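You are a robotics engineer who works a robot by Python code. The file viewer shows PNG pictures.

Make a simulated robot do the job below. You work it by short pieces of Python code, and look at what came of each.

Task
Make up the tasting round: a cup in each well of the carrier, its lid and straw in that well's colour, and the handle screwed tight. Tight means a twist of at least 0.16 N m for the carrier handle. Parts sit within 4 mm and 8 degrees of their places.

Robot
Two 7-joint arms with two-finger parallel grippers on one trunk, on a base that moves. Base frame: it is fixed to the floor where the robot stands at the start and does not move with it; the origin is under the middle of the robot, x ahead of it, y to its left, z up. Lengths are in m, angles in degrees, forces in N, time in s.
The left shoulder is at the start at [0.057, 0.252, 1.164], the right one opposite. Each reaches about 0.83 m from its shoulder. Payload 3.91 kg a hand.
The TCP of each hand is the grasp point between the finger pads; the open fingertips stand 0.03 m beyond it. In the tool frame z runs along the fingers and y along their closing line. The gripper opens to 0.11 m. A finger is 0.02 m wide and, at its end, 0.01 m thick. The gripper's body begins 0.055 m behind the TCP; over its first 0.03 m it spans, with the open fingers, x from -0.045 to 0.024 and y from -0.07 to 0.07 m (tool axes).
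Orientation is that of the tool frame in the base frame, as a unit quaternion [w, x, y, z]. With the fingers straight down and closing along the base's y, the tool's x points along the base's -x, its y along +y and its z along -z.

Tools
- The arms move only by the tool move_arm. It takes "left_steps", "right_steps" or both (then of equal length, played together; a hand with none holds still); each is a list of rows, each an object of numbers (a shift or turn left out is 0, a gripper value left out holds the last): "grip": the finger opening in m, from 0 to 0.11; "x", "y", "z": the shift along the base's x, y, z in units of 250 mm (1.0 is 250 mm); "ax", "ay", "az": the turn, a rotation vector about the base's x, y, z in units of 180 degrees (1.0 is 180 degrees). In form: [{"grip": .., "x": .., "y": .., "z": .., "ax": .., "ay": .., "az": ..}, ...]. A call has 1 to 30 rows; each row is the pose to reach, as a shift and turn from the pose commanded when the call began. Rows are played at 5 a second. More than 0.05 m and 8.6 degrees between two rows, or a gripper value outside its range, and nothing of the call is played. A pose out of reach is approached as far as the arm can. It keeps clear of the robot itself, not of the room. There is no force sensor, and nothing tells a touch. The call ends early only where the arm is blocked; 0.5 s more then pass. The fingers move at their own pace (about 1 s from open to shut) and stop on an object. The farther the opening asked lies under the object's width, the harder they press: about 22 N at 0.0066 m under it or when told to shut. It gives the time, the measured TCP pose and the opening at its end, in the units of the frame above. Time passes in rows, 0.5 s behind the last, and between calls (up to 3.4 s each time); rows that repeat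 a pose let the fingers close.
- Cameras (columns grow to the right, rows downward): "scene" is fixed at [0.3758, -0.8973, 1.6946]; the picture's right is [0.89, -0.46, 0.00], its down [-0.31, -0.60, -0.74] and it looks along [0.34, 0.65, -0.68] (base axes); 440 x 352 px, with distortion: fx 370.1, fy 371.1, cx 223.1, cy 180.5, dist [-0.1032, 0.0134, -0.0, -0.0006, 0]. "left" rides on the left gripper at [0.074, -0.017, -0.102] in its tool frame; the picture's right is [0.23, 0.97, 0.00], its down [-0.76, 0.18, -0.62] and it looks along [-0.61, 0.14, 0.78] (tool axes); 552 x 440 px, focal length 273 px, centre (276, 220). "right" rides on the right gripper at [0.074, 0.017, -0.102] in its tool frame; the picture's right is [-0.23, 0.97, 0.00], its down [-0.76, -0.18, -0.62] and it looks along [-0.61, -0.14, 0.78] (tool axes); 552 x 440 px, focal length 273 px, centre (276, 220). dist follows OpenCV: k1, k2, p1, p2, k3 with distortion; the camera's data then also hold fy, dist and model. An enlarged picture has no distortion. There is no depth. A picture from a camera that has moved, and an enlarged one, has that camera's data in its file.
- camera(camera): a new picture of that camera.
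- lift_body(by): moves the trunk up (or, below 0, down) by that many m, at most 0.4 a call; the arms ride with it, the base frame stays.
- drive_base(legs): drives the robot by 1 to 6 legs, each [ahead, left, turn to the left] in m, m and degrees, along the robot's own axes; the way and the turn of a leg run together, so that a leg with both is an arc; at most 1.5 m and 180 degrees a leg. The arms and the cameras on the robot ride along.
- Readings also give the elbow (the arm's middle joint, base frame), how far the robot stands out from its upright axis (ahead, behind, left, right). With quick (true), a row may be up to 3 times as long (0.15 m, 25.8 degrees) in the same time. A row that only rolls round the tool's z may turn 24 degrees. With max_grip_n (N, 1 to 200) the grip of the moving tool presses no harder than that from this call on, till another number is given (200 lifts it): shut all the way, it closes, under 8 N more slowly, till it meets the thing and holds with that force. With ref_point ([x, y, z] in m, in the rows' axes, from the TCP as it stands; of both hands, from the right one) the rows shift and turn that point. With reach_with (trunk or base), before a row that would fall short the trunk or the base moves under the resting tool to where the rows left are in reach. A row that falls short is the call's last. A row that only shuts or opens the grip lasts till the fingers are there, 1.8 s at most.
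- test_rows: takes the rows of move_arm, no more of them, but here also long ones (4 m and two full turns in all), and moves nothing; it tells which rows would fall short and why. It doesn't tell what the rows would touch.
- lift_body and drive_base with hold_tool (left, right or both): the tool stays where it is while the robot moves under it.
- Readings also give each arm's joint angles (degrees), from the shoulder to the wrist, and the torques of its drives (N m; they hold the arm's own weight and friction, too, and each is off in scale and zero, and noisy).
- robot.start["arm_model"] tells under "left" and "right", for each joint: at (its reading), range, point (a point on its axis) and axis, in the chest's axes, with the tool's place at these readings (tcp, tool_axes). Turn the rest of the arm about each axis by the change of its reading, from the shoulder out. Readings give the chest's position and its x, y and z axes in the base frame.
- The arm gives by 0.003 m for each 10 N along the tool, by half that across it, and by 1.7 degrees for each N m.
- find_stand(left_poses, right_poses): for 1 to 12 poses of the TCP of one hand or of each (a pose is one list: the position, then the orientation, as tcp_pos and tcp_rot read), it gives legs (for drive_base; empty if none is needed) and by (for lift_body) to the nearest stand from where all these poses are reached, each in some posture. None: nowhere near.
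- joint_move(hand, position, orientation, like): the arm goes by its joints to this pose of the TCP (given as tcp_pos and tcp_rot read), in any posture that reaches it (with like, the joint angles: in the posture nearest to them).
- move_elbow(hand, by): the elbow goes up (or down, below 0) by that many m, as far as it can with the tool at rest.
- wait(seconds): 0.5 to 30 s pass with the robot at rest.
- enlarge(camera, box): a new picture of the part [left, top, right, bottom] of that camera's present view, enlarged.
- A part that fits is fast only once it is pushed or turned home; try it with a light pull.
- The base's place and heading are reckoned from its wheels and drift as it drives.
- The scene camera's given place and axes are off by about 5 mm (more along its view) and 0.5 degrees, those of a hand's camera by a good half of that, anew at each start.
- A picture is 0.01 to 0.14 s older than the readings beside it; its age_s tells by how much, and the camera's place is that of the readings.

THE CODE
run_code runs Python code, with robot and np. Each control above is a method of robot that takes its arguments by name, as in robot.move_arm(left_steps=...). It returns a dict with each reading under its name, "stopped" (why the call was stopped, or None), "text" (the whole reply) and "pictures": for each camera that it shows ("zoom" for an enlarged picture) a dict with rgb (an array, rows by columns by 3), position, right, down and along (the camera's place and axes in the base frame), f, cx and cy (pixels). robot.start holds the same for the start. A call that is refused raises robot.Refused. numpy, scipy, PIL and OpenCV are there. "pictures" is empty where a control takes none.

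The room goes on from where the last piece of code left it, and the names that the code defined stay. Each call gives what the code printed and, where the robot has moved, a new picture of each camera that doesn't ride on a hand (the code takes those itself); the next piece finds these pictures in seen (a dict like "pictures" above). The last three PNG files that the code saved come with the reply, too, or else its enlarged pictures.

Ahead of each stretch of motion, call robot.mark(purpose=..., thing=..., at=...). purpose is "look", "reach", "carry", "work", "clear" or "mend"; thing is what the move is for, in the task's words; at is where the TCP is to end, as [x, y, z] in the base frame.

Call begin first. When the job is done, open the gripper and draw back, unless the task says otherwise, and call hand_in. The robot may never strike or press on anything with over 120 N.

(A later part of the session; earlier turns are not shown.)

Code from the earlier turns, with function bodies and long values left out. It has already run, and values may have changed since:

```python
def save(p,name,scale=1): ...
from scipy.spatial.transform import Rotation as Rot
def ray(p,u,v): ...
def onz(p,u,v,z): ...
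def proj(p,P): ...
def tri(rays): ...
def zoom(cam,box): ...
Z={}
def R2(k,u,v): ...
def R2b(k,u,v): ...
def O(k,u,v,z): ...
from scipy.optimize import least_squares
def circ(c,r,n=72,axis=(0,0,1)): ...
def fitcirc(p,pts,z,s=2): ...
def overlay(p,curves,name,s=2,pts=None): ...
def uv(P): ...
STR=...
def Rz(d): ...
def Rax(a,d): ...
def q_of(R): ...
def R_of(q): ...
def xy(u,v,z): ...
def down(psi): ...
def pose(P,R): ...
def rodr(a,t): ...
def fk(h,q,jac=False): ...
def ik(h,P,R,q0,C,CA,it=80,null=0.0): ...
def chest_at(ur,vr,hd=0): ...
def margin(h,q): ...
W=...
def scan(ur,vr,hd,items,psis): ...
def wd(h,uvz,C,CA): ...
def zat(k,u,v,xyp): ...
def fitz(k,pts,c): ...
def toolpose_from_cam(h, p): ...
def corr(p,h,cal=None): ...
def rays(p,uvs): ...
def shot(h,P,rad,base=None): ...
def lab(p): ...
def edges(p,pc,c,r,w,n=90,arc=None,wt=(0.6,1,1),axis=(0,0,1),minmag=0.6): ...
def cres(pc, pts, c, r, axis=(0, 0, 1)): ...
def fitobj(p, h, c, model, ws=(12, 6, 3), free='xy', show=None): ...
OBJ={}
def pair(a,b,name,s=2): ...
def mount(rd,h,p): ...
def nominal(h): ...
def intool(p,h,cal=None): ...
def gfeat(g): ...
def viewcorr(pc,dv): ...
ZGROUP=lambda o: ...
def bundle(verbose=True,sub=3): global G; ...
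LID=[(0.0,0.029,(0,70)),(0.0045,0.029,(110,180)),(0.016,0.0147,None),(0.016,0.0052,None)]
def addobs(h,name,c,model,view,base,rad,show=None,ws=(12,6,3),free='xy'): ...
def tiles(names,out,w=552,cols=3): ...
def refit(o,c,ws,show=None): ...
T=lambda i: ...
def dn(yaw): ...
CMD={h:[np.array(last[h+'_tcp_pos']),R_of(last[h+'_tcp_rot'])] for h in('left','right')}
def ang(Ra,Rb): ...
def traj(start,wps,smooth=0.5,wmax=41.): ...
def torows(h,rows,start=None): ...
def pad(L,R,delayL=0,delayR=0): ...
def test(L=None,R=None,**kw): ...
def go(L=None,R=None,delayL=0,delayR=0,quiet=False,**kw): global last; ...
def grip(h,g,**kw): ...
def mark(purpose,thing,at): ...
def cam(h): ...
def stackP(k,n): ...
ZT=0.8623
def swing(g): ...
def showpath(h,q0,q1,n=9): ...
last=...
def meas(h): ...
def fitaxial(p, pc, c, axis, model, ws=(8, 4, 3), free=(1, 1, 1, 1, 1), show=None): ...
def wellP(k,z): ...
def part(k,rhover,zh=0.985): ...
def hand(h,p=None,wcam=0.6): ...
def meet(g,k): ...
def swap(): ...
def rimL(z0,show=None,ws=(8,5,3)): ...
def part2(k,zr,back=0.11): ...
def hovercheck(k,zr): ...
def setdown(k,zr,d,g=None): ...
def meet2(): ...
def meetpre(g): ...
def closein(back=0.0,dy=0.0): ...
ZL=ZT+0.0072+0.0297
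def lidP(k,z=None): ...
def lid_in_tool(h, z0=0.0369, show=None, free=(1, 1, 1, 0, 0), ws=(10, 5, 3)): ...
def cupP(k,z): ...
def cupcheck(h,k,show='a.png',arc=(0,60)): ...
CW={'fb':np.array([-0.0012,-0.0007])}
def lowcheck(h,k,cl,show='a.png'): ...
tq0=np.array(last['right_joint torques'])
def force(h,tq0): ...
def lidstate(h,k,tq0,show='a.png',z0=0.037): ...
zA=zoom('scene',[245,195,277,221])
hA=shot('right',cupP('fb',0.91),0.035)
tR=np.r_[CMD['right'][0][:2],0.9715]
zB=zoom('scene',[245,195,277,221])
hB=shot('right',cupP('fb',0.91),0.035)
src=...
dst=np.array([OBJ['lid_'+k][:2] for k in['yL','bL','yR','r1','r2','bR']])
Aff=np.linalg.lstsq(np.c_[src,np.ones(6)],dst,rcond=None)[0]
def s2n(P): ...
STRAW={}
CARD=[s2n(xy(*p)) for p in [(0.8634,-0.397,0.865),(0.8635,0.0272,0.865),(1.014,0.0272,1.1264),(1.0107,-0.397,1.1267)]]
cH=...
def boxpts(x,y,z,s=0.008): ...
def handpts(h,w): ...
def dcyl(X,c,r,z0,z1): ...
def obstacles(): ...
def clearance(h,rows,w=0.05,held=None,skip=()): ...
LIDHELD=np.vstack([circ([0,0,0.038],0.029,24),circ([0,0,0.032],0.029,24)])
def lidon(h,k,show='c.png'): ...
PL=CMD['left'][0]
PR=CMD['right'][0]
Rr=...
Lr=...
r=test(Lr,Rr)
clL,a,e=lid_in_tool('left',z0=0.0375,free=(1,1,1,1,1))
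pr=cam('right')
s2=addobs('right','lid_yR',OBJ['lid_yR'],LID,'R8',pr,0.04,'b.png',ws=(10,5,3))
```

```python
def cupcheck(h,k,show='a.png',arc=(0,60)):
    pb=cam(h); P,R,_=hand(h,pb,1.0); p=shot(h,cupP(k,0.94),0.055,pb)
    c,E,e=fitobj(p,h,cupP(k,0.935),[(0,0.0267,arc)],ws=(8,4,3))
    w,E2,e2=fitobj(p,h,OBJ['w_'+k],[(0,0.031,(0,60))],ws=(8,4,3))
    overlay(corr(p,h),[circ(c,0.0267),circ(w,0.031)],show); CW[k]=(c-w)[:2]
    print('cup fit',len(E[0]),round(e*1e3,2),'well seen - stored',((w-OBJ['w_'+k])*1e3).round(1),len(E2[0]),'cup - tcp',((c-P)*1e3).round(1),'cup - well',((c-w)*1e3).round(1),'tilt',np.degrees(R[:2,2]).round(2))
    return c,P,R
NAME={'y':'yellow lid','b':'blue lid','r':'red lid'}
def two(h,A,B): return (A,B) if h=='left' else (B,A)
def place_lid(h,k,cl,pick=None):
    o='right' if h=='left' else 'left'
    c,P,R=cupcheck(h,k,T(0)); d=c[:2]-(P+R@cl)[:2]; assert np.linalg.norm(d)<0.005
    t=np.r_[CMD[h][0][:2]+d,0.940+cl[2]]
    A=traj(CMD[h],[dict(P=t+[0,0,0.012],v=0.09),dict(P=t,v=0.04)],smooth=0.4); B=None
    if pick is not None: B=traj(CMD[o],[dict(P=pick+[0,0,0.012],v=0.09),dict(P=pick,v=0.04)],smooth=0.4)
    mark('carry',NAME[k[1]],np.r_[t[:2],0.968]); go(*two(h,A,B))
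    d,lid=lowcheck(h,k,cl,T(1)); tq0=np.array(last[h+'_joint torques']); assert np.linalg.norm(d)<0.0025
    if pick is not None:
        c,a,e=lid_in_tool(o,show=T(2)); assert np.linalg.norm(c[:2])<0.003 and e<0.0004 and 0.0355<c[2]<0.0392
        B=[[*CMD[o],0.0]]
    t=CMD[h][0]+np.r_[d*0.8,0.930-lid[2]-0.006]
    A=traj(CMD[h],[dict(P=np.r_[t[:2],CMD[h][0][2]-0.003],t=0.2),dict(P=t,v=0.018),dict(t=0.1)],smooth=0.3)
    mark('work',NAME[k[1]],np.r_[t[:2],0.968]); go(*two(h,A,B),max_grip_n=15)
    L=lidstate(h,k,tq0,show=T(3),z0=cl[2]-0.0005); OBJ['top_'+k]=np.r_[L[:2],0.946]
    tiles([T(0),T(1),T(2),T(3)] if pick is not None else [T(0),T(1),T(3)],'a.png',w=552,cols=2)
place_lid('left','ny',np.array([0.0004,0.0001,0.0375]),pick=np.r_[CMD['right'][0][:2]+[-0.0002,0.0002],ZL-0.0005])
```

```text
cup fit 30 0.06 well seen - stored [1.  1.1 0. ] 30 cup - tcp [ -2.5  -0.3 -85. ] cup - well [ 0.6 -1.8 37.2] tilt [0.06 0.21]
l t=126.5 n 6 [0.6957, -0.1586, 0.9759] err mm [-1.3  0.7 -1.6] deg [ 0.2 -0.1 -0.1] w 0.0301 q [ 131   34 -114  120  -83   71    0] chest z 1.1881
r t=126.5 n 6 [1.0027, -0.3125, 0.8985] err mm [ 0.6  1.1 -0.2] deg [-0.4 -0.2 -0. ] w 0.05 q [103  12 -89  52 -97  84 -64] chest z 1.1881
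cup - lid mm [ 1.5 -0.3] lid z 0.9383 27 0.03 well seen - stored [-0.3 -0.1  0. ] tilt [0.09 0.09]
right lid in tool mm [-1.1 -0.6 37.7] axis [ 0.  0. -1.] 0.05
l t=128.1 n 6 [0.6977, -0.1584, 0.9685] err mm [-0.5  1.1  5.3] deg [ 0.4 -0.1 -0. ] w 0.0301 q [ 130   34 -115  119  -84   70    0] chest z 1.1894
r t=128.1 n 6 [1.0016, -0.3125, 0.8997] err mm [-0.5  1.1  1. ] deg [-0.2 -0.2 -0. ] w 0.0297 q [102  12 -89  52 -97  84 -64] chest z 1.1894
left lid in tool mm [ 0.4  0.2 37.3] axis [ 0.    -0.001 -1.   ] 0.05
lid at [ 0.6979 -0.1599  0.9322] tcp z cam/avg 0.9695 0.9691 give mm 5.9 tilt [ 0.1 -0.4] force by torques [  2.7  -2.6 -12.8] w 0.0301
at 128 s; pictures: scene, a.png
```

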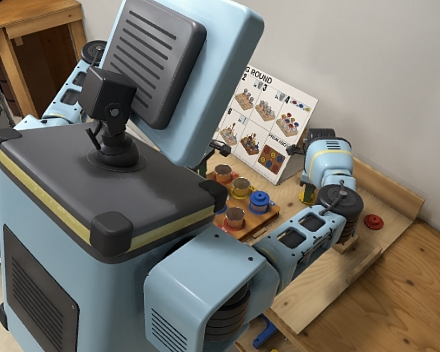

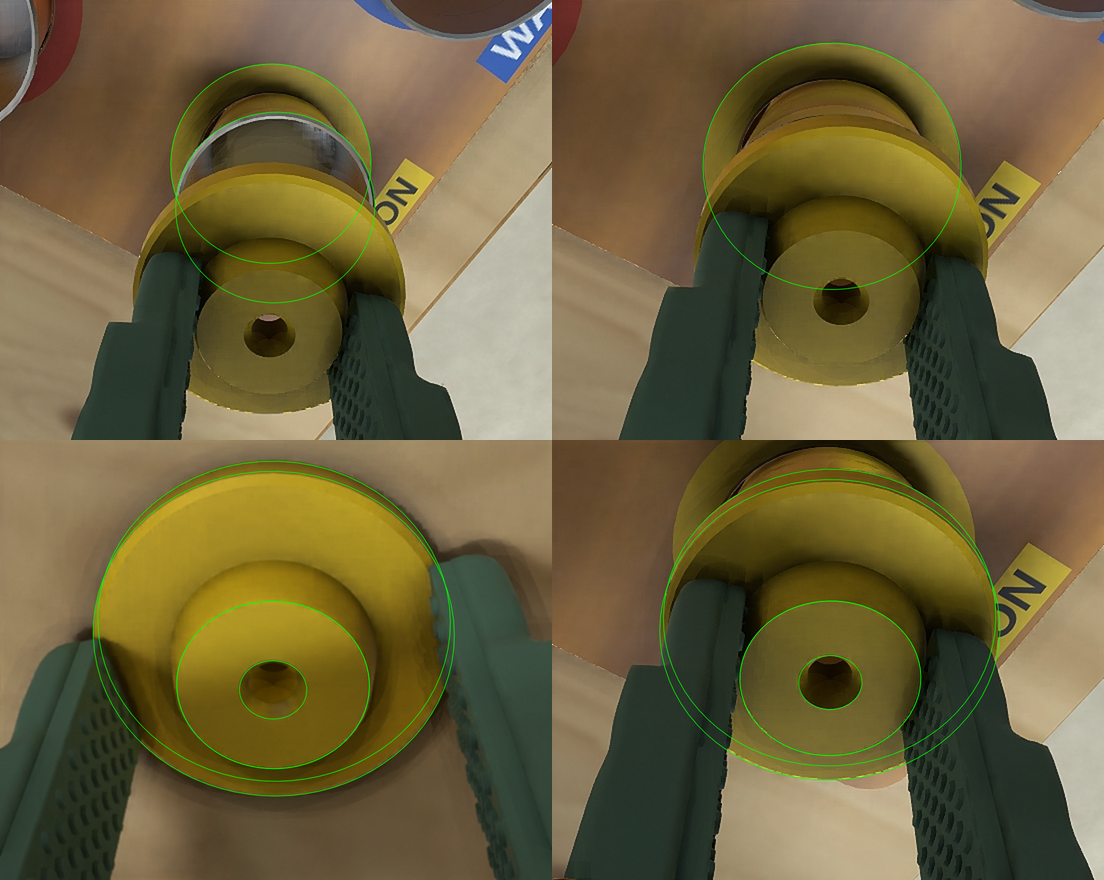

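```python
def visible_mask(pc,X,h,w,P,R,skip=None):
    # occlusion of points X by cups/lids and by the gripper (rough ray march)
    o=np.array(pc['position']); ok=np.ones(len(X),bool)
    for s in np.linspace(0.02,0.9,90):
        Y=X+(o-X)*s
        for k in W:
            c=OBJ['cup_'+k]; r=np.hypot(Y[:,0]-c[0],Y[:,1]-c[1]); z=Y[:,2]
            ok&=~((z<0.937)&(r<0.0225+(z-0.898)*0.13+0.002))
            ok&=~((z>0.928)&(z<0.94)&(r<0.031))
            if 'top_'+k in OBJ: ok&=~((z<0.948)&(r<0.018))
        Tl=(Y-P)@R
        ok&=~((np.abs(Tl[:,0])<0.013)&(np.abs(Tl[:,1])>w/2-0.003)&(np.abs(Tl[:,1])<w/2+0.018)&(Tl[:,2]<0.033))
        ok&=~((Tl[:,0]<0.027)&(np.abs(Tl[:,1])<0.072)&(Tl[:,2]<-0.052))
    return ok
def register(h,show=None,extra=None):
    pb=cam(h); P,R,_=hand(h,pb,1.0); items=[]
    for k in W:
        c=OBJ['w_'+k]; X=circ(c,0.031,91)[:-1]; pc=corr(pb,h); q=proj(pc,X); zc=(X-pc['position'])@pc['along']
        vis=(zc>0.02)&(q[:,0]>4)&(q[:,0]<548)&(q[:,1]>4)&(q[:,1]<436)&visible_mask(pc,X,h,last[h+'_width'],P,R)
        if extra is not None: vis&=extra(X,pc)
        if vis.sum()<10: continue
        p=shot(h,X[vis].mean(0),0.04,pb); items.append((k,p,X[vis]))
    dv=np.zeros(6)
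    for w in(14,6,3):
        D=[]
        for k,p,Xv in items:
            pc=viewcorr(corr(p,h),dv); e=edges(p,pc,OBJ['w_'+k],0.03095,w)
            if len(e):
                qv=proj(pc,Xv); keep=np.min(np.linalg.norm(e[:,None]-qv[None],axis=2),1)<w+1.0; e=e[keep]
            D.append(e)
        f=lambda x: np.concatenate([cres(viewcorr(corr(p,h),x),e,OBJ['w_'+k],0.03095)/0.00015 for (k,p,_),e in zip(items,D) if len(e)]+[x/np.array([0.002]*3+[0.0015]*3)])
        r=least_squares(f,dv,x_scale=0.001,loss='cauchy'); dv=r.x
    sd=np.sqrt(np.diag(np.linalg.pinv(r.jac.T@r.jac)))
    print('register',h,[(k,len(e)) for (k,_,_),e in zip(items,D)],'shift mm',(dv[:3]*1e3).round(2),'rot',np.degrees(dv[3:]).round(2),'sd',(sd[:3]*1e3).round(2),'med',np.median(np.abs(r.fun)).round(2))
    Rr_=Rot.from_rotvec(dv[3:]).as_matrix(); o=corr(pb,h)['position']
    if show: overlay(viewcorr(corr(pb,h),dv),[circ(OBJ['w_'+k],0.031) for k,_,_ in items],show)
    return o+dv[:3]+Rr_@(P-o),Rr_@R,dv
P,R,dv=register('left','a.png'); print(P, P+R@np.array([0.0004,0.0002,0.0373]))
```

```text
register left [('fr', 34), ('ny', 37), ('nb', 16)] shift mm [ 0.53  0.12 -1.27] rot [0.01 0.01 0.08] sd [0.28 0.26 0.16] med 0.17
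[ 0.6983 -0.1596  0.9682] [ 0.6983 -0.1598  0.9309]
at 128 s; pictures: a.png
```

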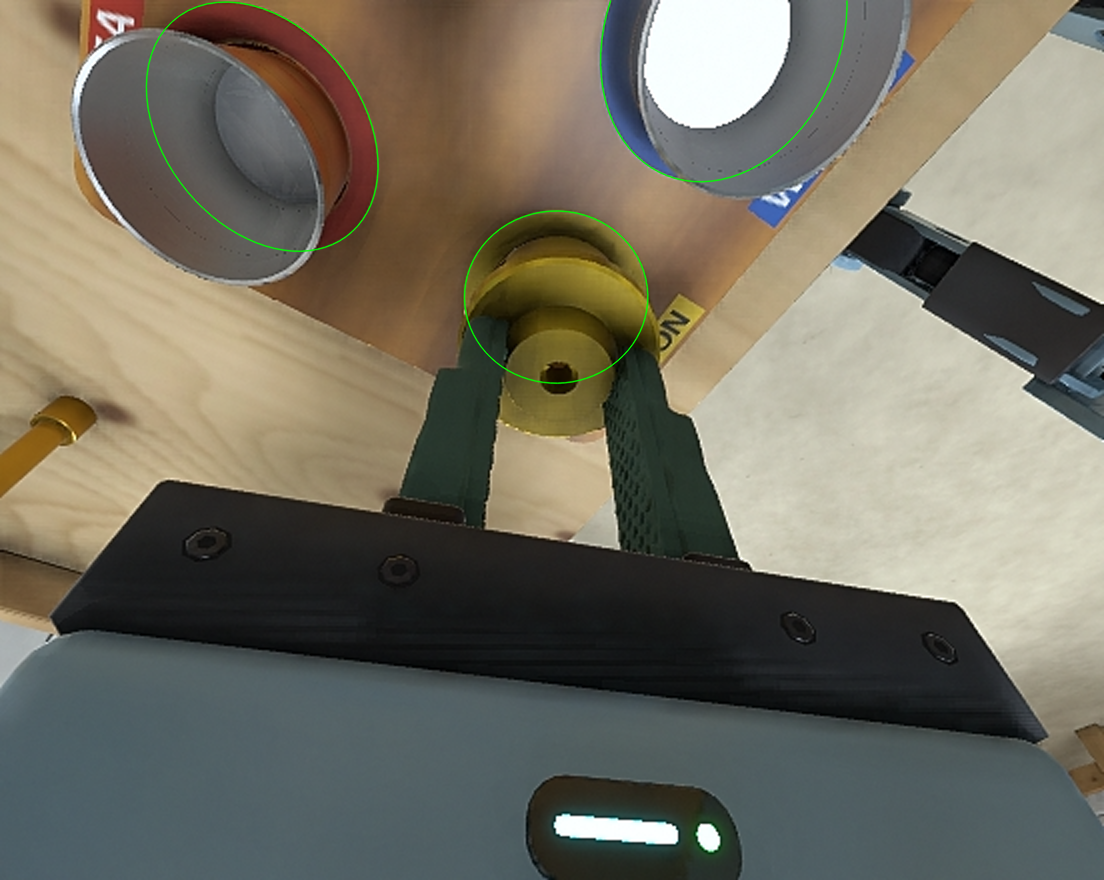

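```python
tq1=np.array(last['left_joint torques'])
go(L=traj(CMD['left'],[dict(P=CMD['left'][0]-[0,0,0.003],v=0.012)],smooth=0.3))
c,a,e=lid_in_tool('left',z0=0.037,free=(1,1,1,1,1)); P,R,dv=register('left'); print('lid',P+R@c,'extra force',force('left',tq1))
c,a,e=lid_in_tool('right',free=(1,1,1,1,1),show='a.png'); clR=c
```

```text
l t=128.8 n 3 [0.6976, -0.1584, 0.9683] err mm [-0.6  1.1  8.1] deg [ 0.5 -0.1 -0.1] w 0.0301 q [ 131   33 -116  120  -84   70    0] chest z 1.1872
left lid in tool mm [ 0.4  0.1 37.3] axis [ 0.001 -0.    -1.   ] 0.05
register left [('fr', 33), ('ny', 37), ('nb', 17)] shift mm [-0.74 -1.22 -1.08] rot [0.   0.02 0.04] sd [0.3  0.26 0.16] med 0.17
lid [ 0.6983 -0.1597  0.9308] extra force [ 0.3959 -0.6955 -8.4891]
right lid in tool mm [-1.2 -0.3 37.6] axis [-0.004  0.004 -1.   ] 0.06
at 129 s; pictures: scene, a.png
```

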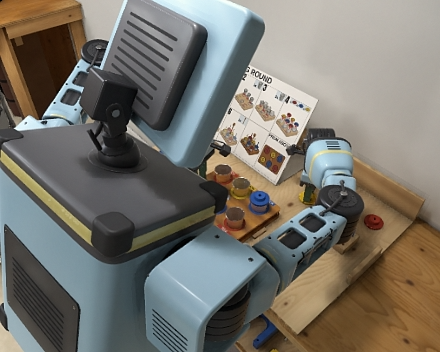

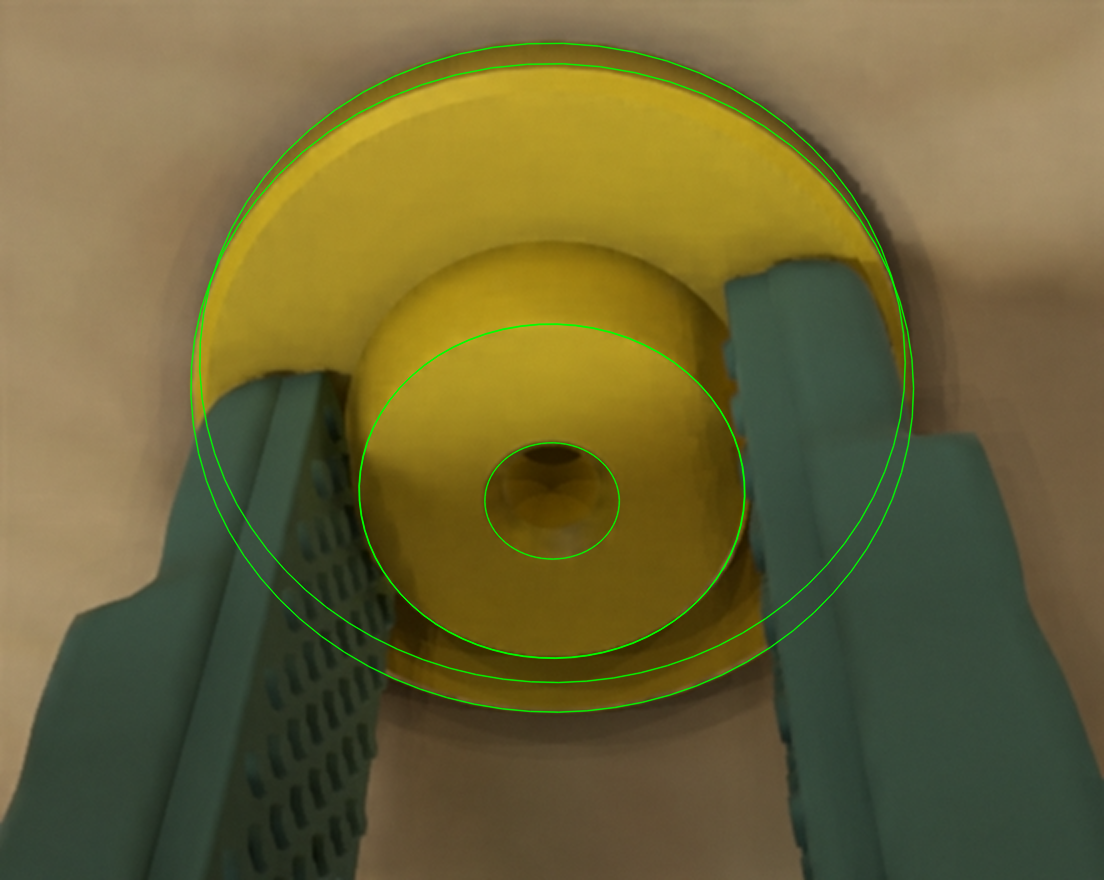

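```python
OBJ['top_ny']=np.array([0.6983,-0.1597,0.9468])
def release(h,k,up=0.0075):
    mark('clear',NAME[k[1]],np.r_[CMD[h][0][:2],1.01])
    rows=traj(CMD[h],[dict(P=CMD[h][0]+[0,0,up],v=0.03)],smooth=0.2); rows.append([rows[-1][0],rows[-1][1],0.05])
    go(**{h[0].upper():rows})
def tolid(h,k,yaw,ztr=1.015):
    P=CMD[h][0]; return traj(CMD[h],[dict(P=np.r_[P[:2],1.012],v=0.11),dict(P=lidP(k,ztr),R=dn(yaw),v=0.2),dict(P=lidP(k,0.945),v=0.12)])
def tocup(h,k,yaw,ztr=1.02,v=0.18):
    P=CMD[h][0]; return traj(CMD[h],[dict(P=P+[0,0,0.015],v=0.06),dict(P=np.r_[P[:2],ztr],v=0.16),dict(P=cupP(k,1.02),R=dn(yaw),v=v)])
def lidhover(h,k,view):
    pb=cam(h); s=addobs(h,'lid_'+k,OBJ['lid_'+k],LID,view,pb,0.04,'b.png',ws=(10,5,3)); d=s-hand(h,pb,1.0)[0]; print('lid - tcp',d); return d
release('left','ny',0.008)
Lr=tolid('left','bL',90); Rr=tocup('right','fy',-40)
clearance('right',Rr,0.03,LIDHELD); clearance('left',Lr,skip=['cup_ny'])
r=test(Lr,Rr); assert 'every row' in r['text']
mark('carry','yellow lid',cupP('fy',0.968)); go(Lr,Rr)
clR,a,e=lid_in_tool('right',z0=0.0375,free=(1,1,1,1,1))
dL=lidhover('left','bL','L9')
P,R,dv=register('right','a.png')
def lidreg(h,k,dv,show=None,M=None):
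    pb=cam(h); p=shot(h,cupP(k,0.938),0.04,pb); pc=viewcorr(corr(p,h),dv)
    M=M or [(0.0,0.029,(0,60)),(0.0045,0.029,(125,180)),(0.016,0.0146,None),(0.016,0.0051,None)]
    c0=np.r_[OBJ.get('top_'+k,OBJ['cup_'+k])[:2],0.9308]
    c,a,e=fitaxial(p,pc,c0,[0,0,1],M,ws=(10,5,3),free=(1,1,1,0,0),show=show); print(k,'lid',c.round(4),'off well',((c-OBJ['w_'+k])*1e3).round(1),round(e*1e3,2)); return c
lidreg('right','fb',dv,'c.png')
```

```text
l t=130.1 n 4 [0.6977, -0.1583, 0.9688] err mm [-0.5  1.2  0.6] deg [-0.2  0.1 -0. ] w 0.0499 q [ 131   34 -116  120  -83   70    0] chest z 1.1866
right clearance mm [('straw_y1', 31, 0), ('cup_fy', 34, 10), ('cup_fb', 35, 9)]
left clearance mm [('cup_fr', 29, 0), ('cup_nb', 37, 0), ('handle', 47, 11)]
14 rows; every row is in reach
l t=133.2 n 14 [0.691, 0.1073, 0.944] err mm [-0.1  0.3 -1. ] deg [-0.2  0.   0.3] w 0.05 q [ 126   60 -118   98  -85   74  -76] chest z 1.1882
r t=133.2 n 14 [0.8074, -0.2194, 1.0193] err mm [-1.6 -1.2 -0.7] deg [-0.3 -0.   0.1] w 0.0298 q [112   5 -85  82 -91  95 -42] chest z 1.1882
right lid in tool mm [-1.  -0.2 37.3] axis [-0.006 -0.001 -1.   ] 0.06
left lid_bL [0.6917 0.1077 0.8622] [35, 35, 90, 79] 0.05
lid - tcp [-0.0003  0.0009 -0.0836]
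register right [('fy', 37), ('fb', 7), ('nb', 32), ('nr', 46)] shift mm [-1.98  0.17  1.22] rot [-0.03 -0.01 -0.05] sd [0.33 0.28 0.22] med 0.15
fb lid [ 0.8273 -0.3038  0.9256] off well [ 1.3 -5.7 27.8] 0.21
at 133 s; pictures: scene, b.png, a.png, c.png
```

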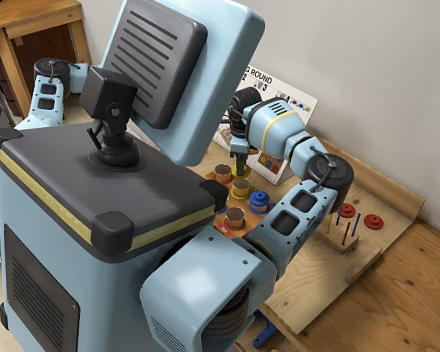

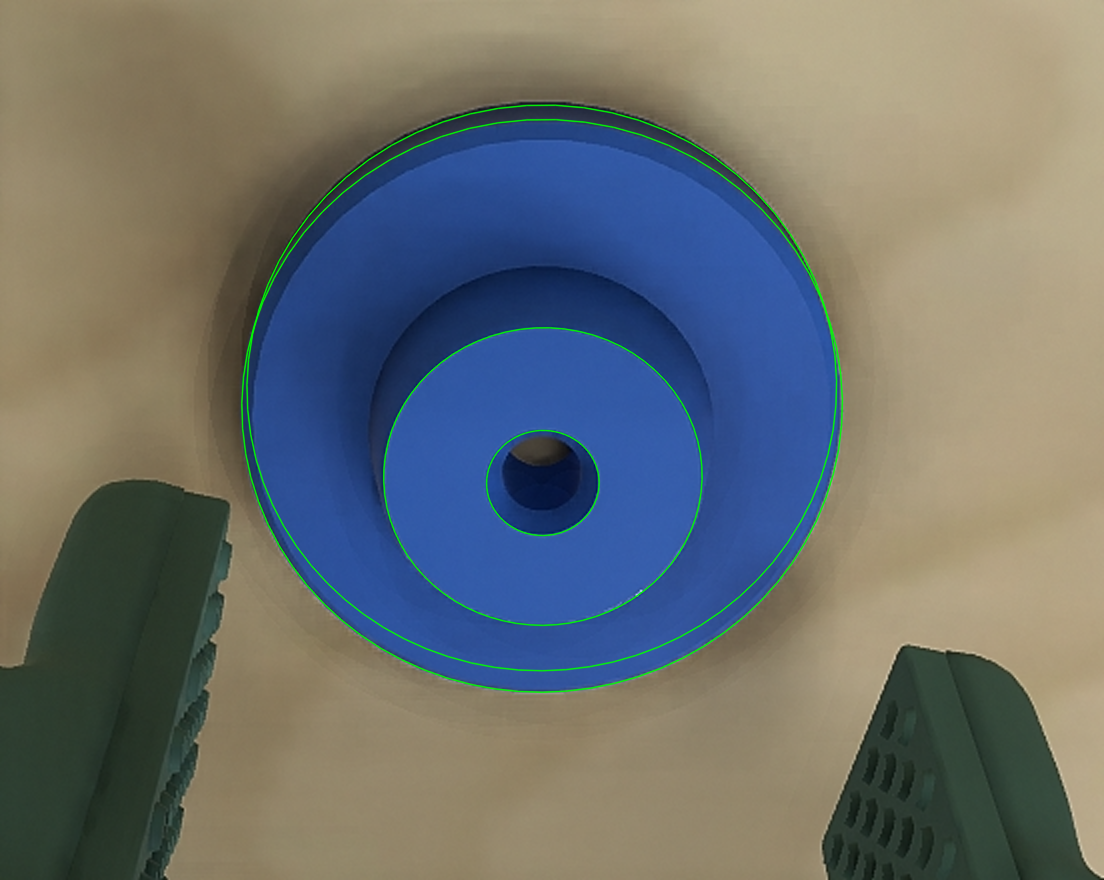

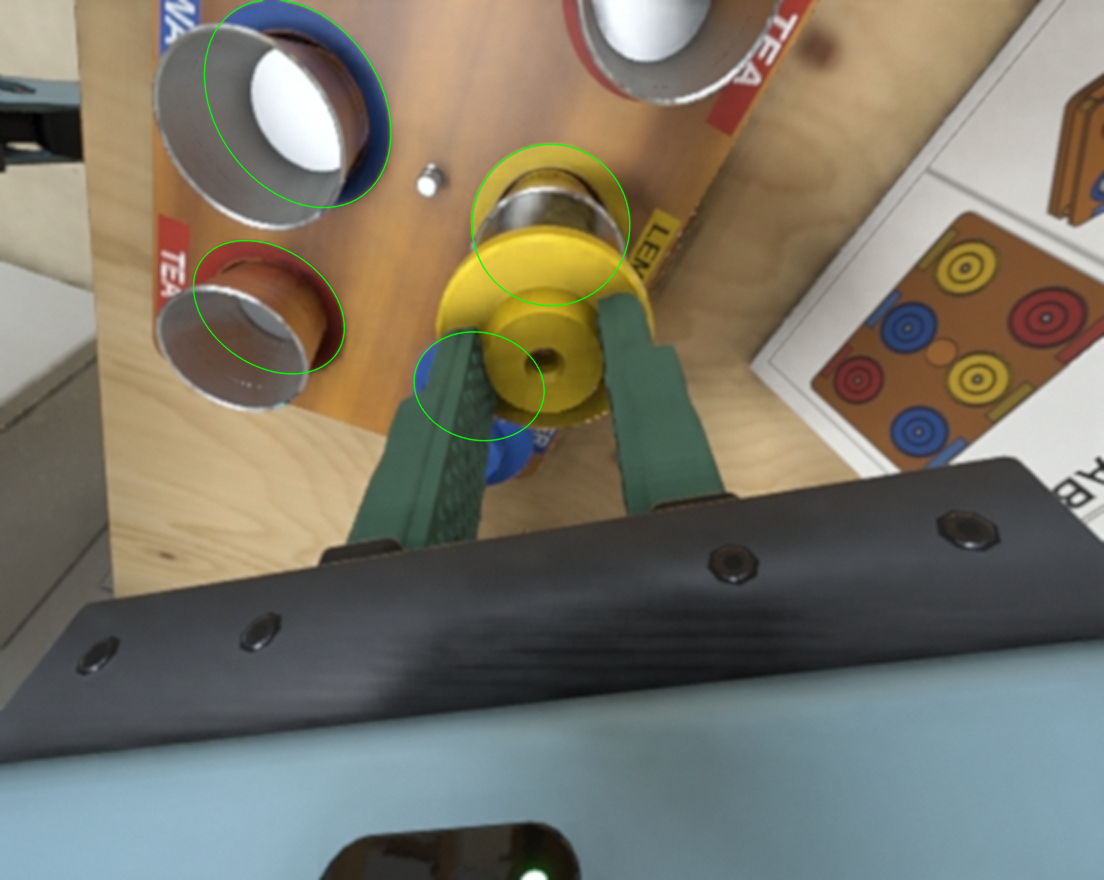

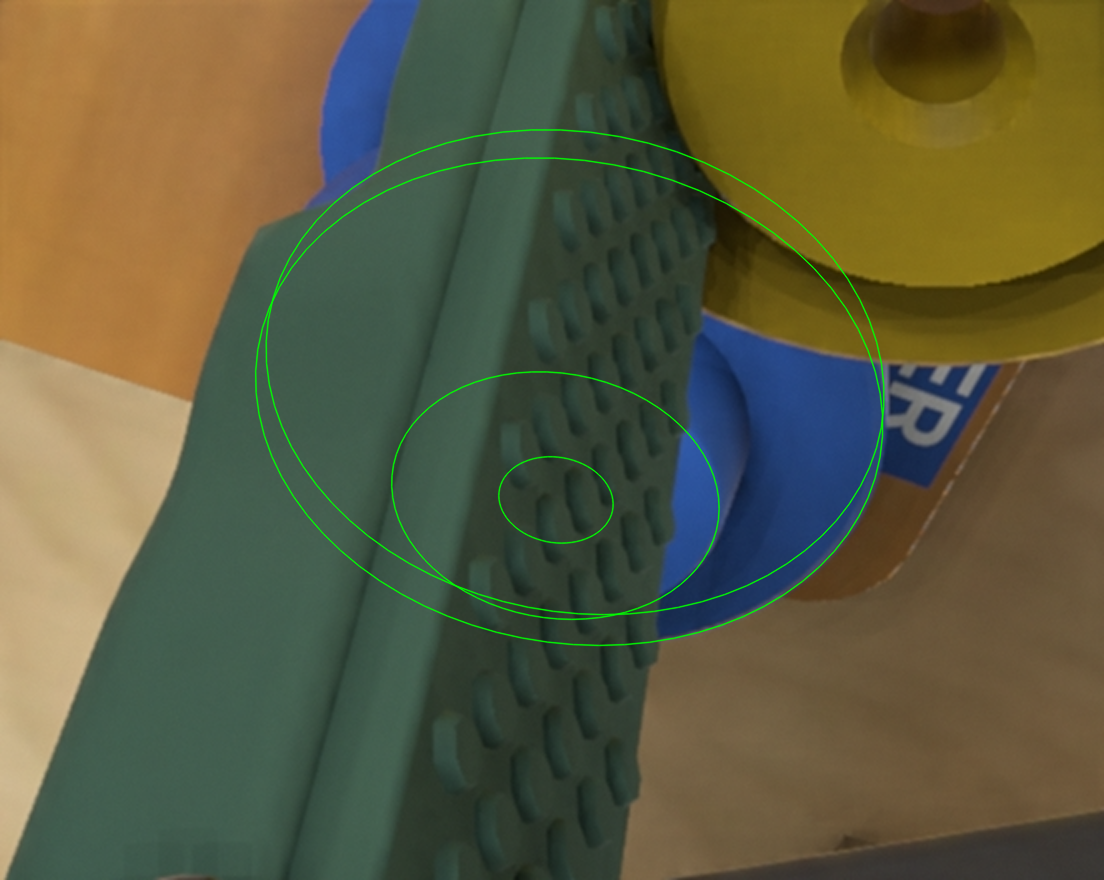

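```python
def place_lid(h,k,cl,pick=None):
    o='right' if h=='left' else 'left'
    c,P,R=cupcheck(h,k,T(0)); d=c[:2]-(P+R@cl)[:2]; assert np.linalg.norm(d)<0.005
    t=np.r_[CMD[h][0][:2]+d*0.8,0.9405+cl[2]]
    A=traj(CMD[h],[dict(P=t+[0,0,0.012],v=0.09),dict(P=t,v=0.04)],smooth=0.4); B=None
    if pick is not None: B=traj(CMD[o],[dict(P=pick+[0,0,0.012],v=0.09),dict(P=pick,v=0.04)],smooth=0.4)
    mark('carry',NAME[k[1]],np.r_[t[:2],0.968]); go(*two(h,A,B))
    d,lid=lowcheck(h,k,cl,T(1)); tq0=np.array(last[h+'_joint torques']); assert np.linalg.norm(d)<0.0025
    if pick is not None:
        c,a,e=lid_in_tool(o,show=T(2)); assert np.linalg.norm(c[:2])<0.003 and e<0.0004 and 0.0355<c[2]<0.0392
        B=[[*CMD[o],0.0]]
    t=np.r_[CMD[h][0][:2]+d*0.8,0.9308+cl[2]-0.0075]
    A=traj(CMD[h],[dict(P=np.r_[t[:2],CMD[h][0][2]-0.003],t=0.2),dict(P=t,v=0.018),dict(t=0.1)],smooth=0.3)
    mark('work',NAME[k[1]],np.r_[t[:2],0.968]); go(*two(h,A,B),max_grip_n=15)
    c,a,e=lid_in_tool(h,z0=cl[2]-0.0003,free=(1,1,1,1,1),show=T(3)); P,R,dv=register(h); L=P+R@c
    print('LID',k,L.round(4),'off well',((L-OBJ['w_'+k])*1e3).round(1),'tilt',np.degrees((R@a)[:2]).round(1),'force',force(h,tq0).round(1),'give',((P[2]-CMD[h][0][2])*1e3).round(1)); OBJ['top_'+k]=L+[0,0,0.016]
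    tiles([T(0),T(1),T(2),T(3)] if pick is not None else [T(0),T(1),T(3)],'a.png',w=552,cols=2); return L
L=place_lid('right','fy',np.array([-0.0011,-0.0002,0.0375]),pick=np.r_[CMD['left'][0][:2]+[-0.0002,0.0007],ZL-0.0003])
```

```text
cup fit 30 0.05 well seen - stored [1.9 0.2 0. ] 30 cup - tcp [  1.4  -0.8 -83.9] cup - well [-0.1 -1.2 37.2] tilt [ 0.1  -0.08]
l t=134.7 n 6 [0.6908, 0.1078, 0.8994] err mm [-0.1  0.1  0.5] deg [-0.2  0.   0.3] w 0.05 q [ 122   59 -120   96  -87   68  -76] chest z 1.1896
r t=134.7 n 6 [0.8093, -0.2186, 0.9774] err mm [-0.2 -0.5 -0.6] deg [-0.1  0.   0. ] w 0.0298 q [108   6 -88  82 -94  92 -43] chest z 1.1896
cup - lid mm [-1.7 -0. ] lid z 0.9405 27 0.02 well seen - stored [-0.4 -0.1  0. ] tilt [-0.04 -0.11]
left lid in tool mm [ 0.8 -0.9 37.5] axis [ 0.  0. -1.] 0.06
l t=136.3 n 7 [0.6907, 0.1087, 0.8997] err mm [-0.2  1.   0.8] deg [0.1 0.1 0. ] w 0.0298 q [ 122   59 -120   96  -87   68  -76] chest z 1.1894
r t=136.3 n 7 [0.8084, -0.2189, 0.9675] err mm [ 0.2 -0.7  6.7] deg [-0.  -0.1  0.1] w 0.0298 q [107   5 -88  82 -95  91 -43] chest z 1.1894
right lid in tool mm [-1.2 -0.2 37.5] axis [-0.001 -0.001 -1.   ] 0.06
register right [('fy', 39), ('fb', 11), ('nb', 34), ('nr', 39)] shift mm [0.18 1.09 1.1 ] rot [-0.03 -0.06  0.02] sd [0.32 0.18 0.18] med 0.19
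LID fy [ 0.809  -0.2187  0.9305] off well [ 0.2 -0.6 32.7] tilt [-0.2  0. ] force [  0.1   1.8 -15.8] give 7.1
at 136 s; pictures: scene, a.png
```

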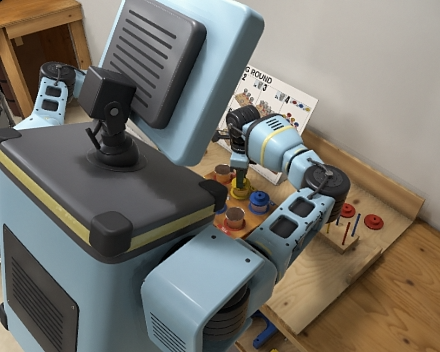

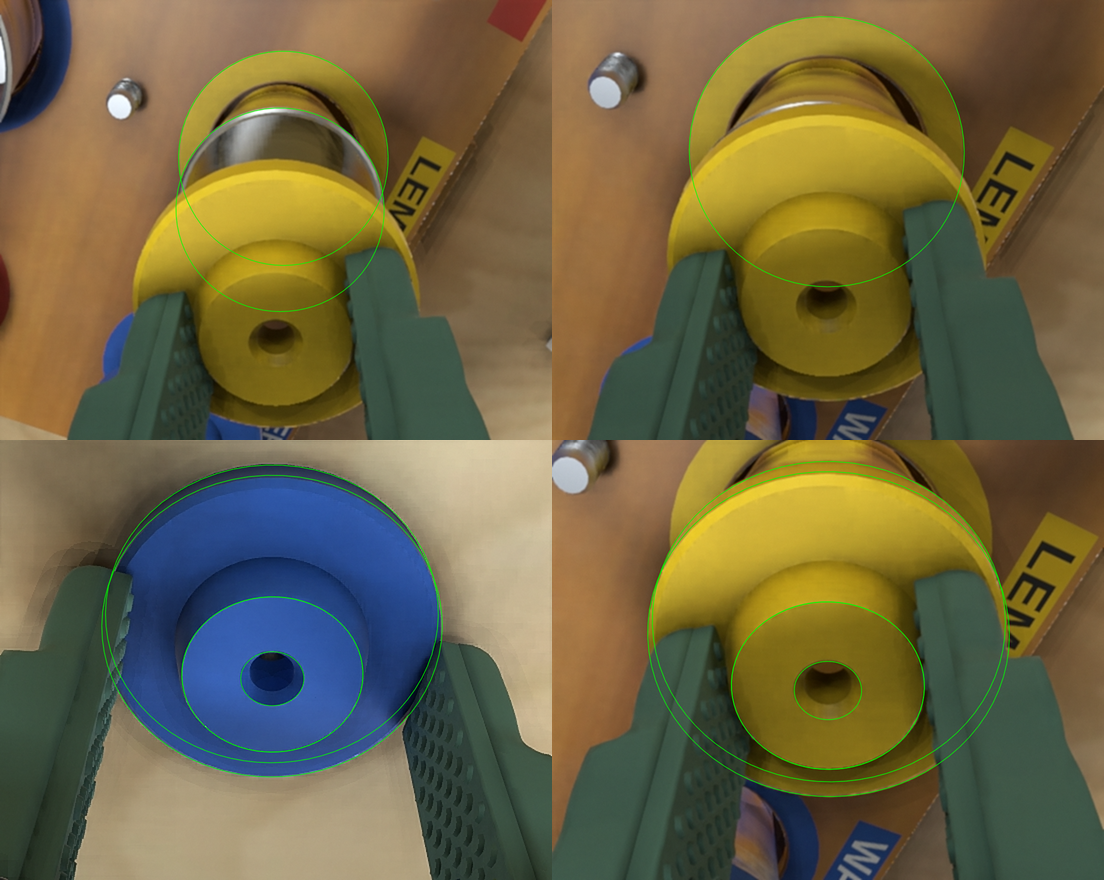

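```python
release('right','fy',0.007)
Rr=tolid('right','r1',-22,1.03); Lr=tocup('left','nb',120)
clearance('left',Lr,0.03,LIDHELD); clearance('right',Rr,skip=['cup_fy'])
r=test(Lr,Rr); assert 'every row' in r['text']
mark('carry','blue lid',cupP('nb',0.968)); go(Lr,Rr)
clL,a,e=lid_in_tool('left',z0=0.0375,free=(1,1,1,1,1))
dR=lidhover('right','r1','R10'); save(cam('right'),'c.png',2)
P,R,dv=register('left','a.png')
```

```text
r t=137.2 n 3 [0.8078, -0.2179, 0.9693] err mm [-0.4  0.3  1.5] deg [-0.1 -0.1  0. ] w 0.0497 q [107   5 -88  82 -95  91 -42] chest z 1.1895
left clearance mm [('cup_ny', 34, 11), ('cup_nb', 34, 14), ('cup_nr', 40, 16)]
right clearance mm [('straw_y1', 24, 9), ('cup_fr', 26, 0), ('cup_fb', 28, 0)]
17 rows; every row is in reach
l t=141.1 n 17 [0.7136, -0.2388, 1.0202] err mm [-1.2  0.4  0.2] deg [ 0.   0.3 -0.1] w 0.0298 q [ 135   21 -109  115  -74   73    6] chest z 1.1868
r t=141.1 n 17 [1.0732, -0.4116, 0.9445] err mm [ 1.   0.5 -0.5] deg [-0.2 -0.2 -0. ] w 0.0496 q [ 107   21  -87   46  -94   87 -112] chest z 1.1868
left lid in tool mm [ 0.9  0.1 37.3] axis [-0.007  0.002 -1.   ] 0.05
right lid_r1 [ 1.0729 -0.4124  0.8622] [32, 35, 88, 90] 0.25
lid - tcp [-0.0017 -0.0001 -0.0815]
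register left [('fr', 50), ('fy', 32), ('ny', 13), ('nb', 38)] shift mm [ 0.58 -0.83  0.18] rot [0.07 0.02 0.05] sd [0.34 0.38 0.28] med 0.16
at 141 s; pictures: scene, b.png, c.png, a.png
```

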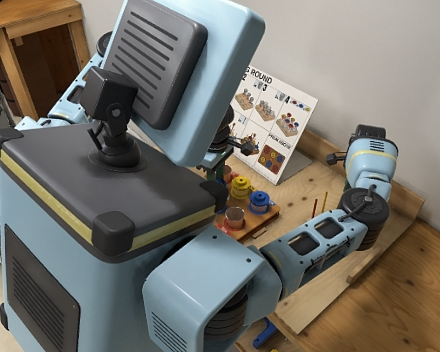

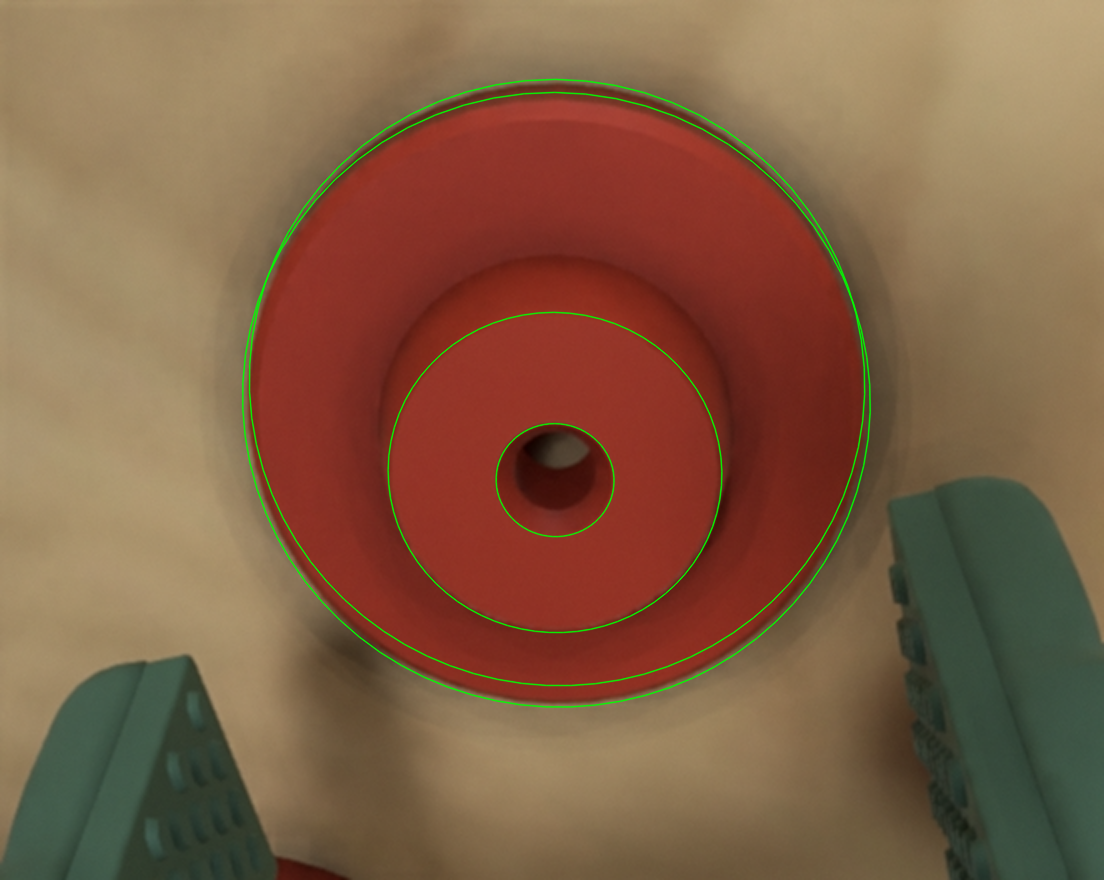

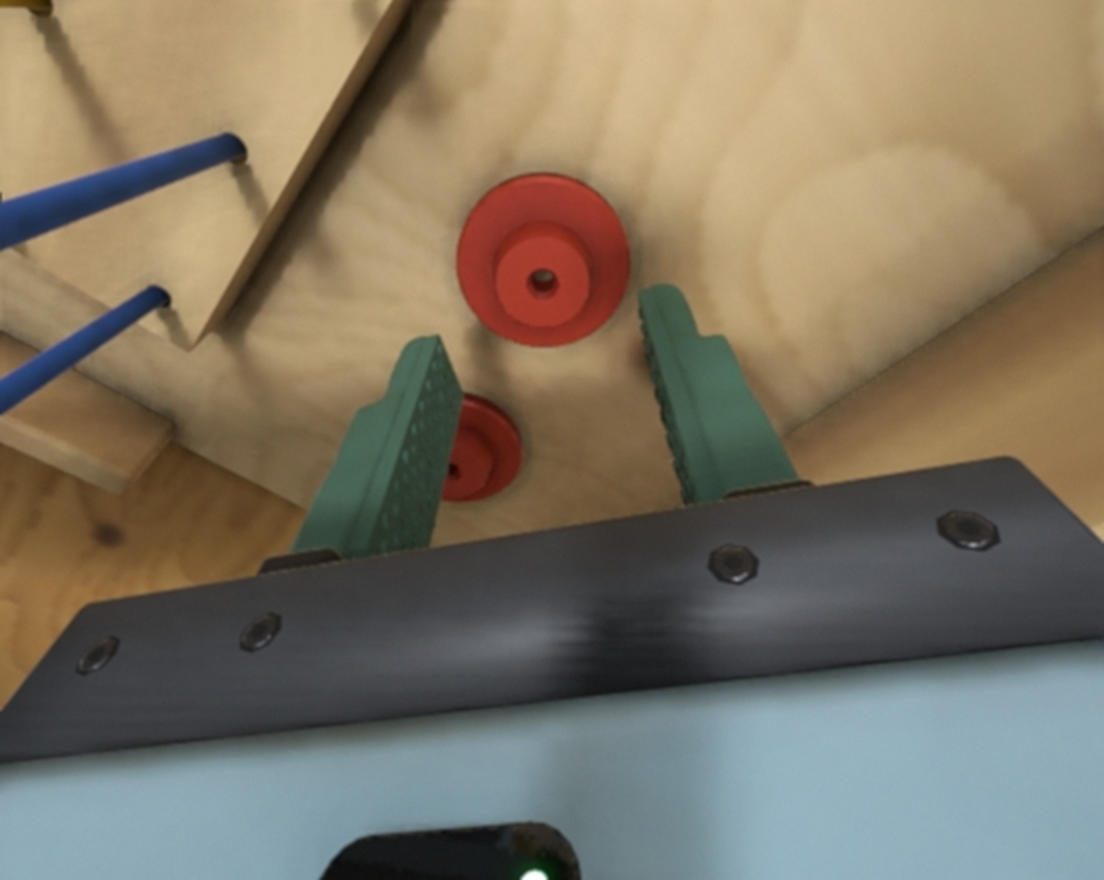

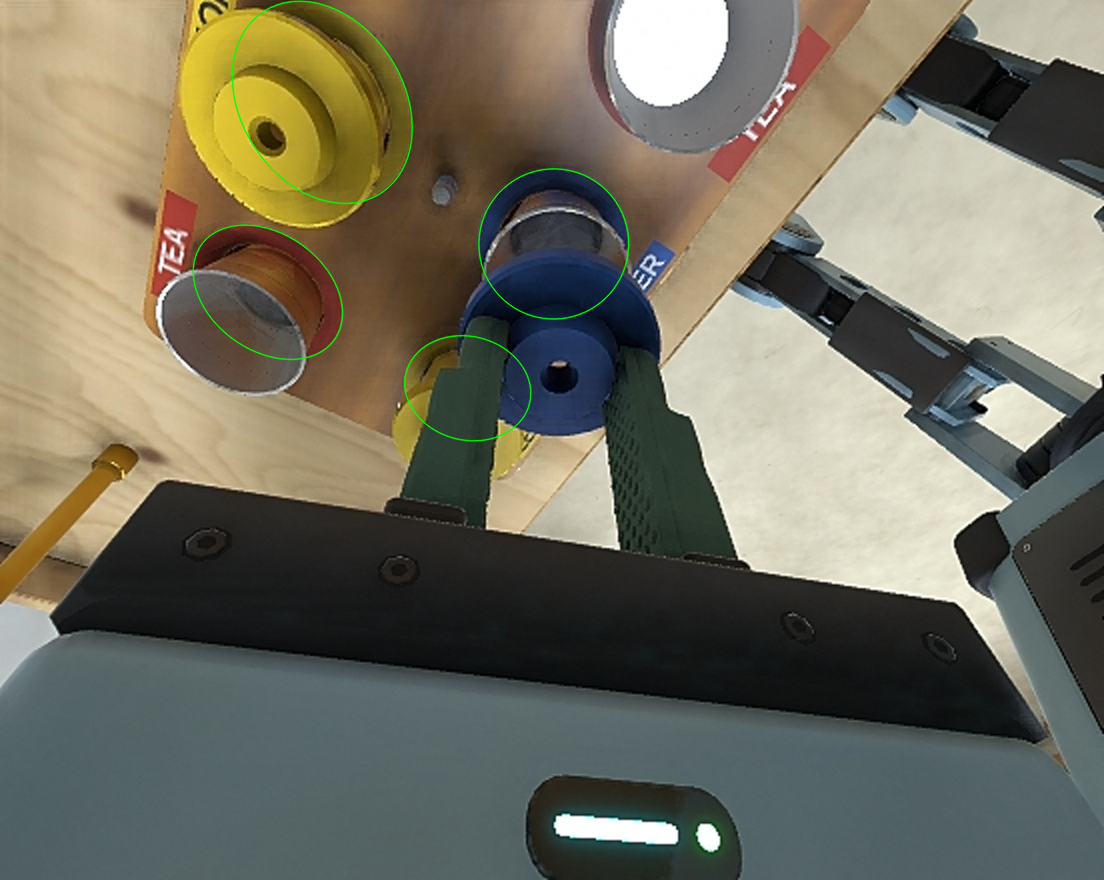

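```python
def pickpose(h):
    c,a,e=lid_in_tool(h,z0=0.083); R=CMD[h][1]; d=R@c; assert np.linalg.norm(d[:2])<0.005 and e<0.0003
    return CMD[h][0]+np.r_[d[:2]*0.8,d[2]+0.0371]
g=pickpose('right'); print(g)
L=place_lid('left','nb',np.array([0.0008,0.0001,0.0374]),pick=g)
```

```text
right lid in tool mm [ 0.8 -0.9 84.1] axis [ 0.  0. -1.] 0.07
[ 1.0713 -0.4125  0.898 ]
cup fit 30 0.06 well seen - stored [-0.5  0.6  0. ] 30 cup - tcp [ -0.4  -0.5 -85.8] cup - well [-0.2 -1.8 37.2] tilt [-0.22  0.02]
l t=142.7 n 6 [0.7132, -0.237, 0.977] err mm [-1.2  1.9 -0.9] deg [ 0.1  0.2 -0.1] w 0.0298 q [ 132   20 -113  115  -79   69    8] chest z 1.1852
r t=142.7 n 6 [1.0727, -0.4128, 0.8991] err mm [ 1.4 -0.3  1.1] deg [-0.  -0.2 -0. ] w 0.0496 q [ 103   20  -88   45  -95   83 -112] chest z 1.1852
cup - lid mm [-0.3 -0.8] lid z 0.9406 28 0.02 well seen - stored [-0.   0.7  0. ] tilt [-0.19  0.  ]
right lid in tool mm [-0.5  0.4 37.8] axis [ 0.  0. -1.] 0.07
l t=144.3 n 7 [0.7131, -0.2386, 0.9668] err mm [-1.   0.9  6.1] deg [ 0.2 -0.1 -0.2] w 0.0298 q [ 131   20 -113  115  -81   68    8] chest z 1.1862
r t=144.3 n 7 [1.0709, -0.4132, 0.899] err mm [-0.4 -0.7  1. ] deg [0.  0.  0.2] w 0.0297 q [ 103   20  -88   45  -95   83 -112] chest z 1.1862
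left lid in tool mm [ 0.8  0.1 37.3] axis [-0.003  0.001 -1.   ] 0.05
register left [('fr', 38), ('fy', 33), ('ny', 26), ('nb', 39)] shift mm [-0.24 -1.19 -0.82] rot [0.14 0.02 0.05] sd [0.22 0.24 0.22] med 0.17
LID nb [ 0.7145 -0.24    0.9308] off well [-0.5 -1.9 33.1] tilt [-0.1 -0.1] force [  2.6  -1.6 -20.2] give 7.4
at 144 s; pictures: scene, a.png
```

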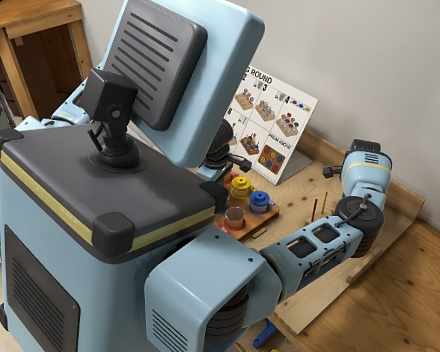

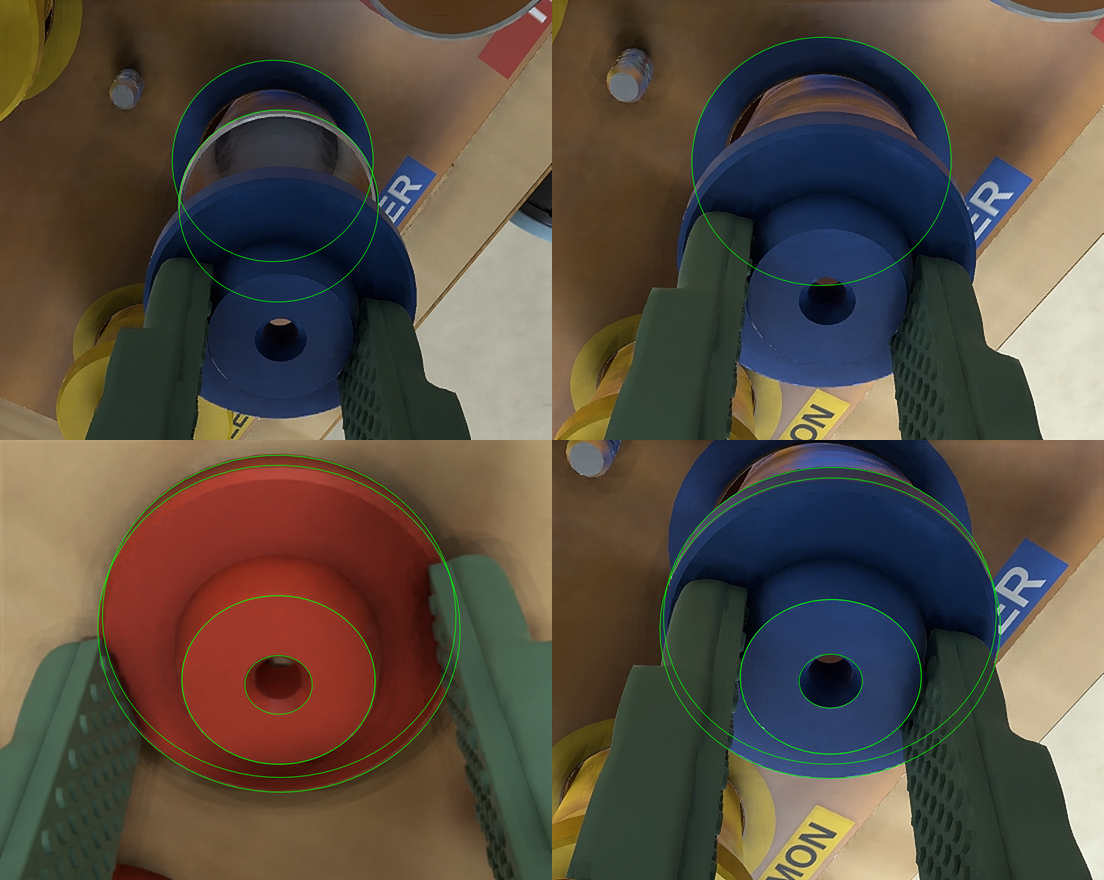

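```python
release('left','nb',0.0075)
PW=np.array([0.80,0.085,1.11]); PL=CMD['left'][0]
Lr=traj(CMD['left'],[dict(P=np.r_[PL[:2],1.02],v=0.11),dict(P=np.array([0.735,-0.03,1.11]),R=dn(195)),dict(P=PW,R=dn(265))])
Rr=tocup('right','fr',-40,ztr=1.035,v=0.17)
clearance('right',Rr,0.03,LIDHELD); clearance('left',Lr,skip=['cup_nb'])
from scipy.spatial import cKDTree
def handgap(L,R):
    L,R=pad(L,R); HL=handpts('left',0.05)[::3]; HR=handpts('right',0.05)[::3]
    d=[cKDTree(a[0]+HL@a[1].T).query(b[0]+HR@b[1].T)[0].min() for a,b in zip(L,R)]; print('hand gap mm',int(min(d)*1e3),'row',int(np.argmin(d))); return min(d)
assert handgap(Lr,Rr)>0.04
r=test(Lr,Rr); assert 'every row' in r['text']
mark('carry','red lid',cupP('fr',0.968)); go(Lr,Rr)
clR,a,e=lid_in_tool('right',z0=0.0375,free=(1,1,1,1,1))
save(cam('left'),'b.png',2); save(cam('right'),'c.png',2)
```

```text
l t=145.4 n 4 [0.713, -0.2391, 0.9673] err mm [-1.1  0.4 -0.9] deg [ 0.1 -0.1  0.3] w 0.0493 q [ 131   20 -113  115  -81   68    9] chest z 1.1865
right clearance mm [('straw_b1', 25, 0), ('straw_y1', 26, 0), ('cup_fr', 34, 18)]
left clearance mm [('cup_fy', 30, 0), ('cup_nr', 36, 0), ('cup_ny', 37, 0)]
hand gap mm 41 row 15
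23 rows; every row is in reach
l t=150.3 n 23 [0.7986, 0.0849, 1.1079] err mm [-1.4 -0.1 -2.1] deg [-0.3  0.2  0.2] w 0.0495 q [ 144   37 -124   71  -62   86   90] chest z 1.1847
r t=150.3 n 23 [0.7919, -0.138, 1.0199] err mm [ 0.5  0.5 -0.1] deg [0.1 0.2 0. ] w 0.0297 q [114 -10 -85  61 -92  95 -47] chest z 1.1847
right lid in tool mm [-0.2 -0.2 37.3] axis [-0.014  0.003 -1.   ] 0.05
at 150 s; pictures: scene, b.png, c.png
```

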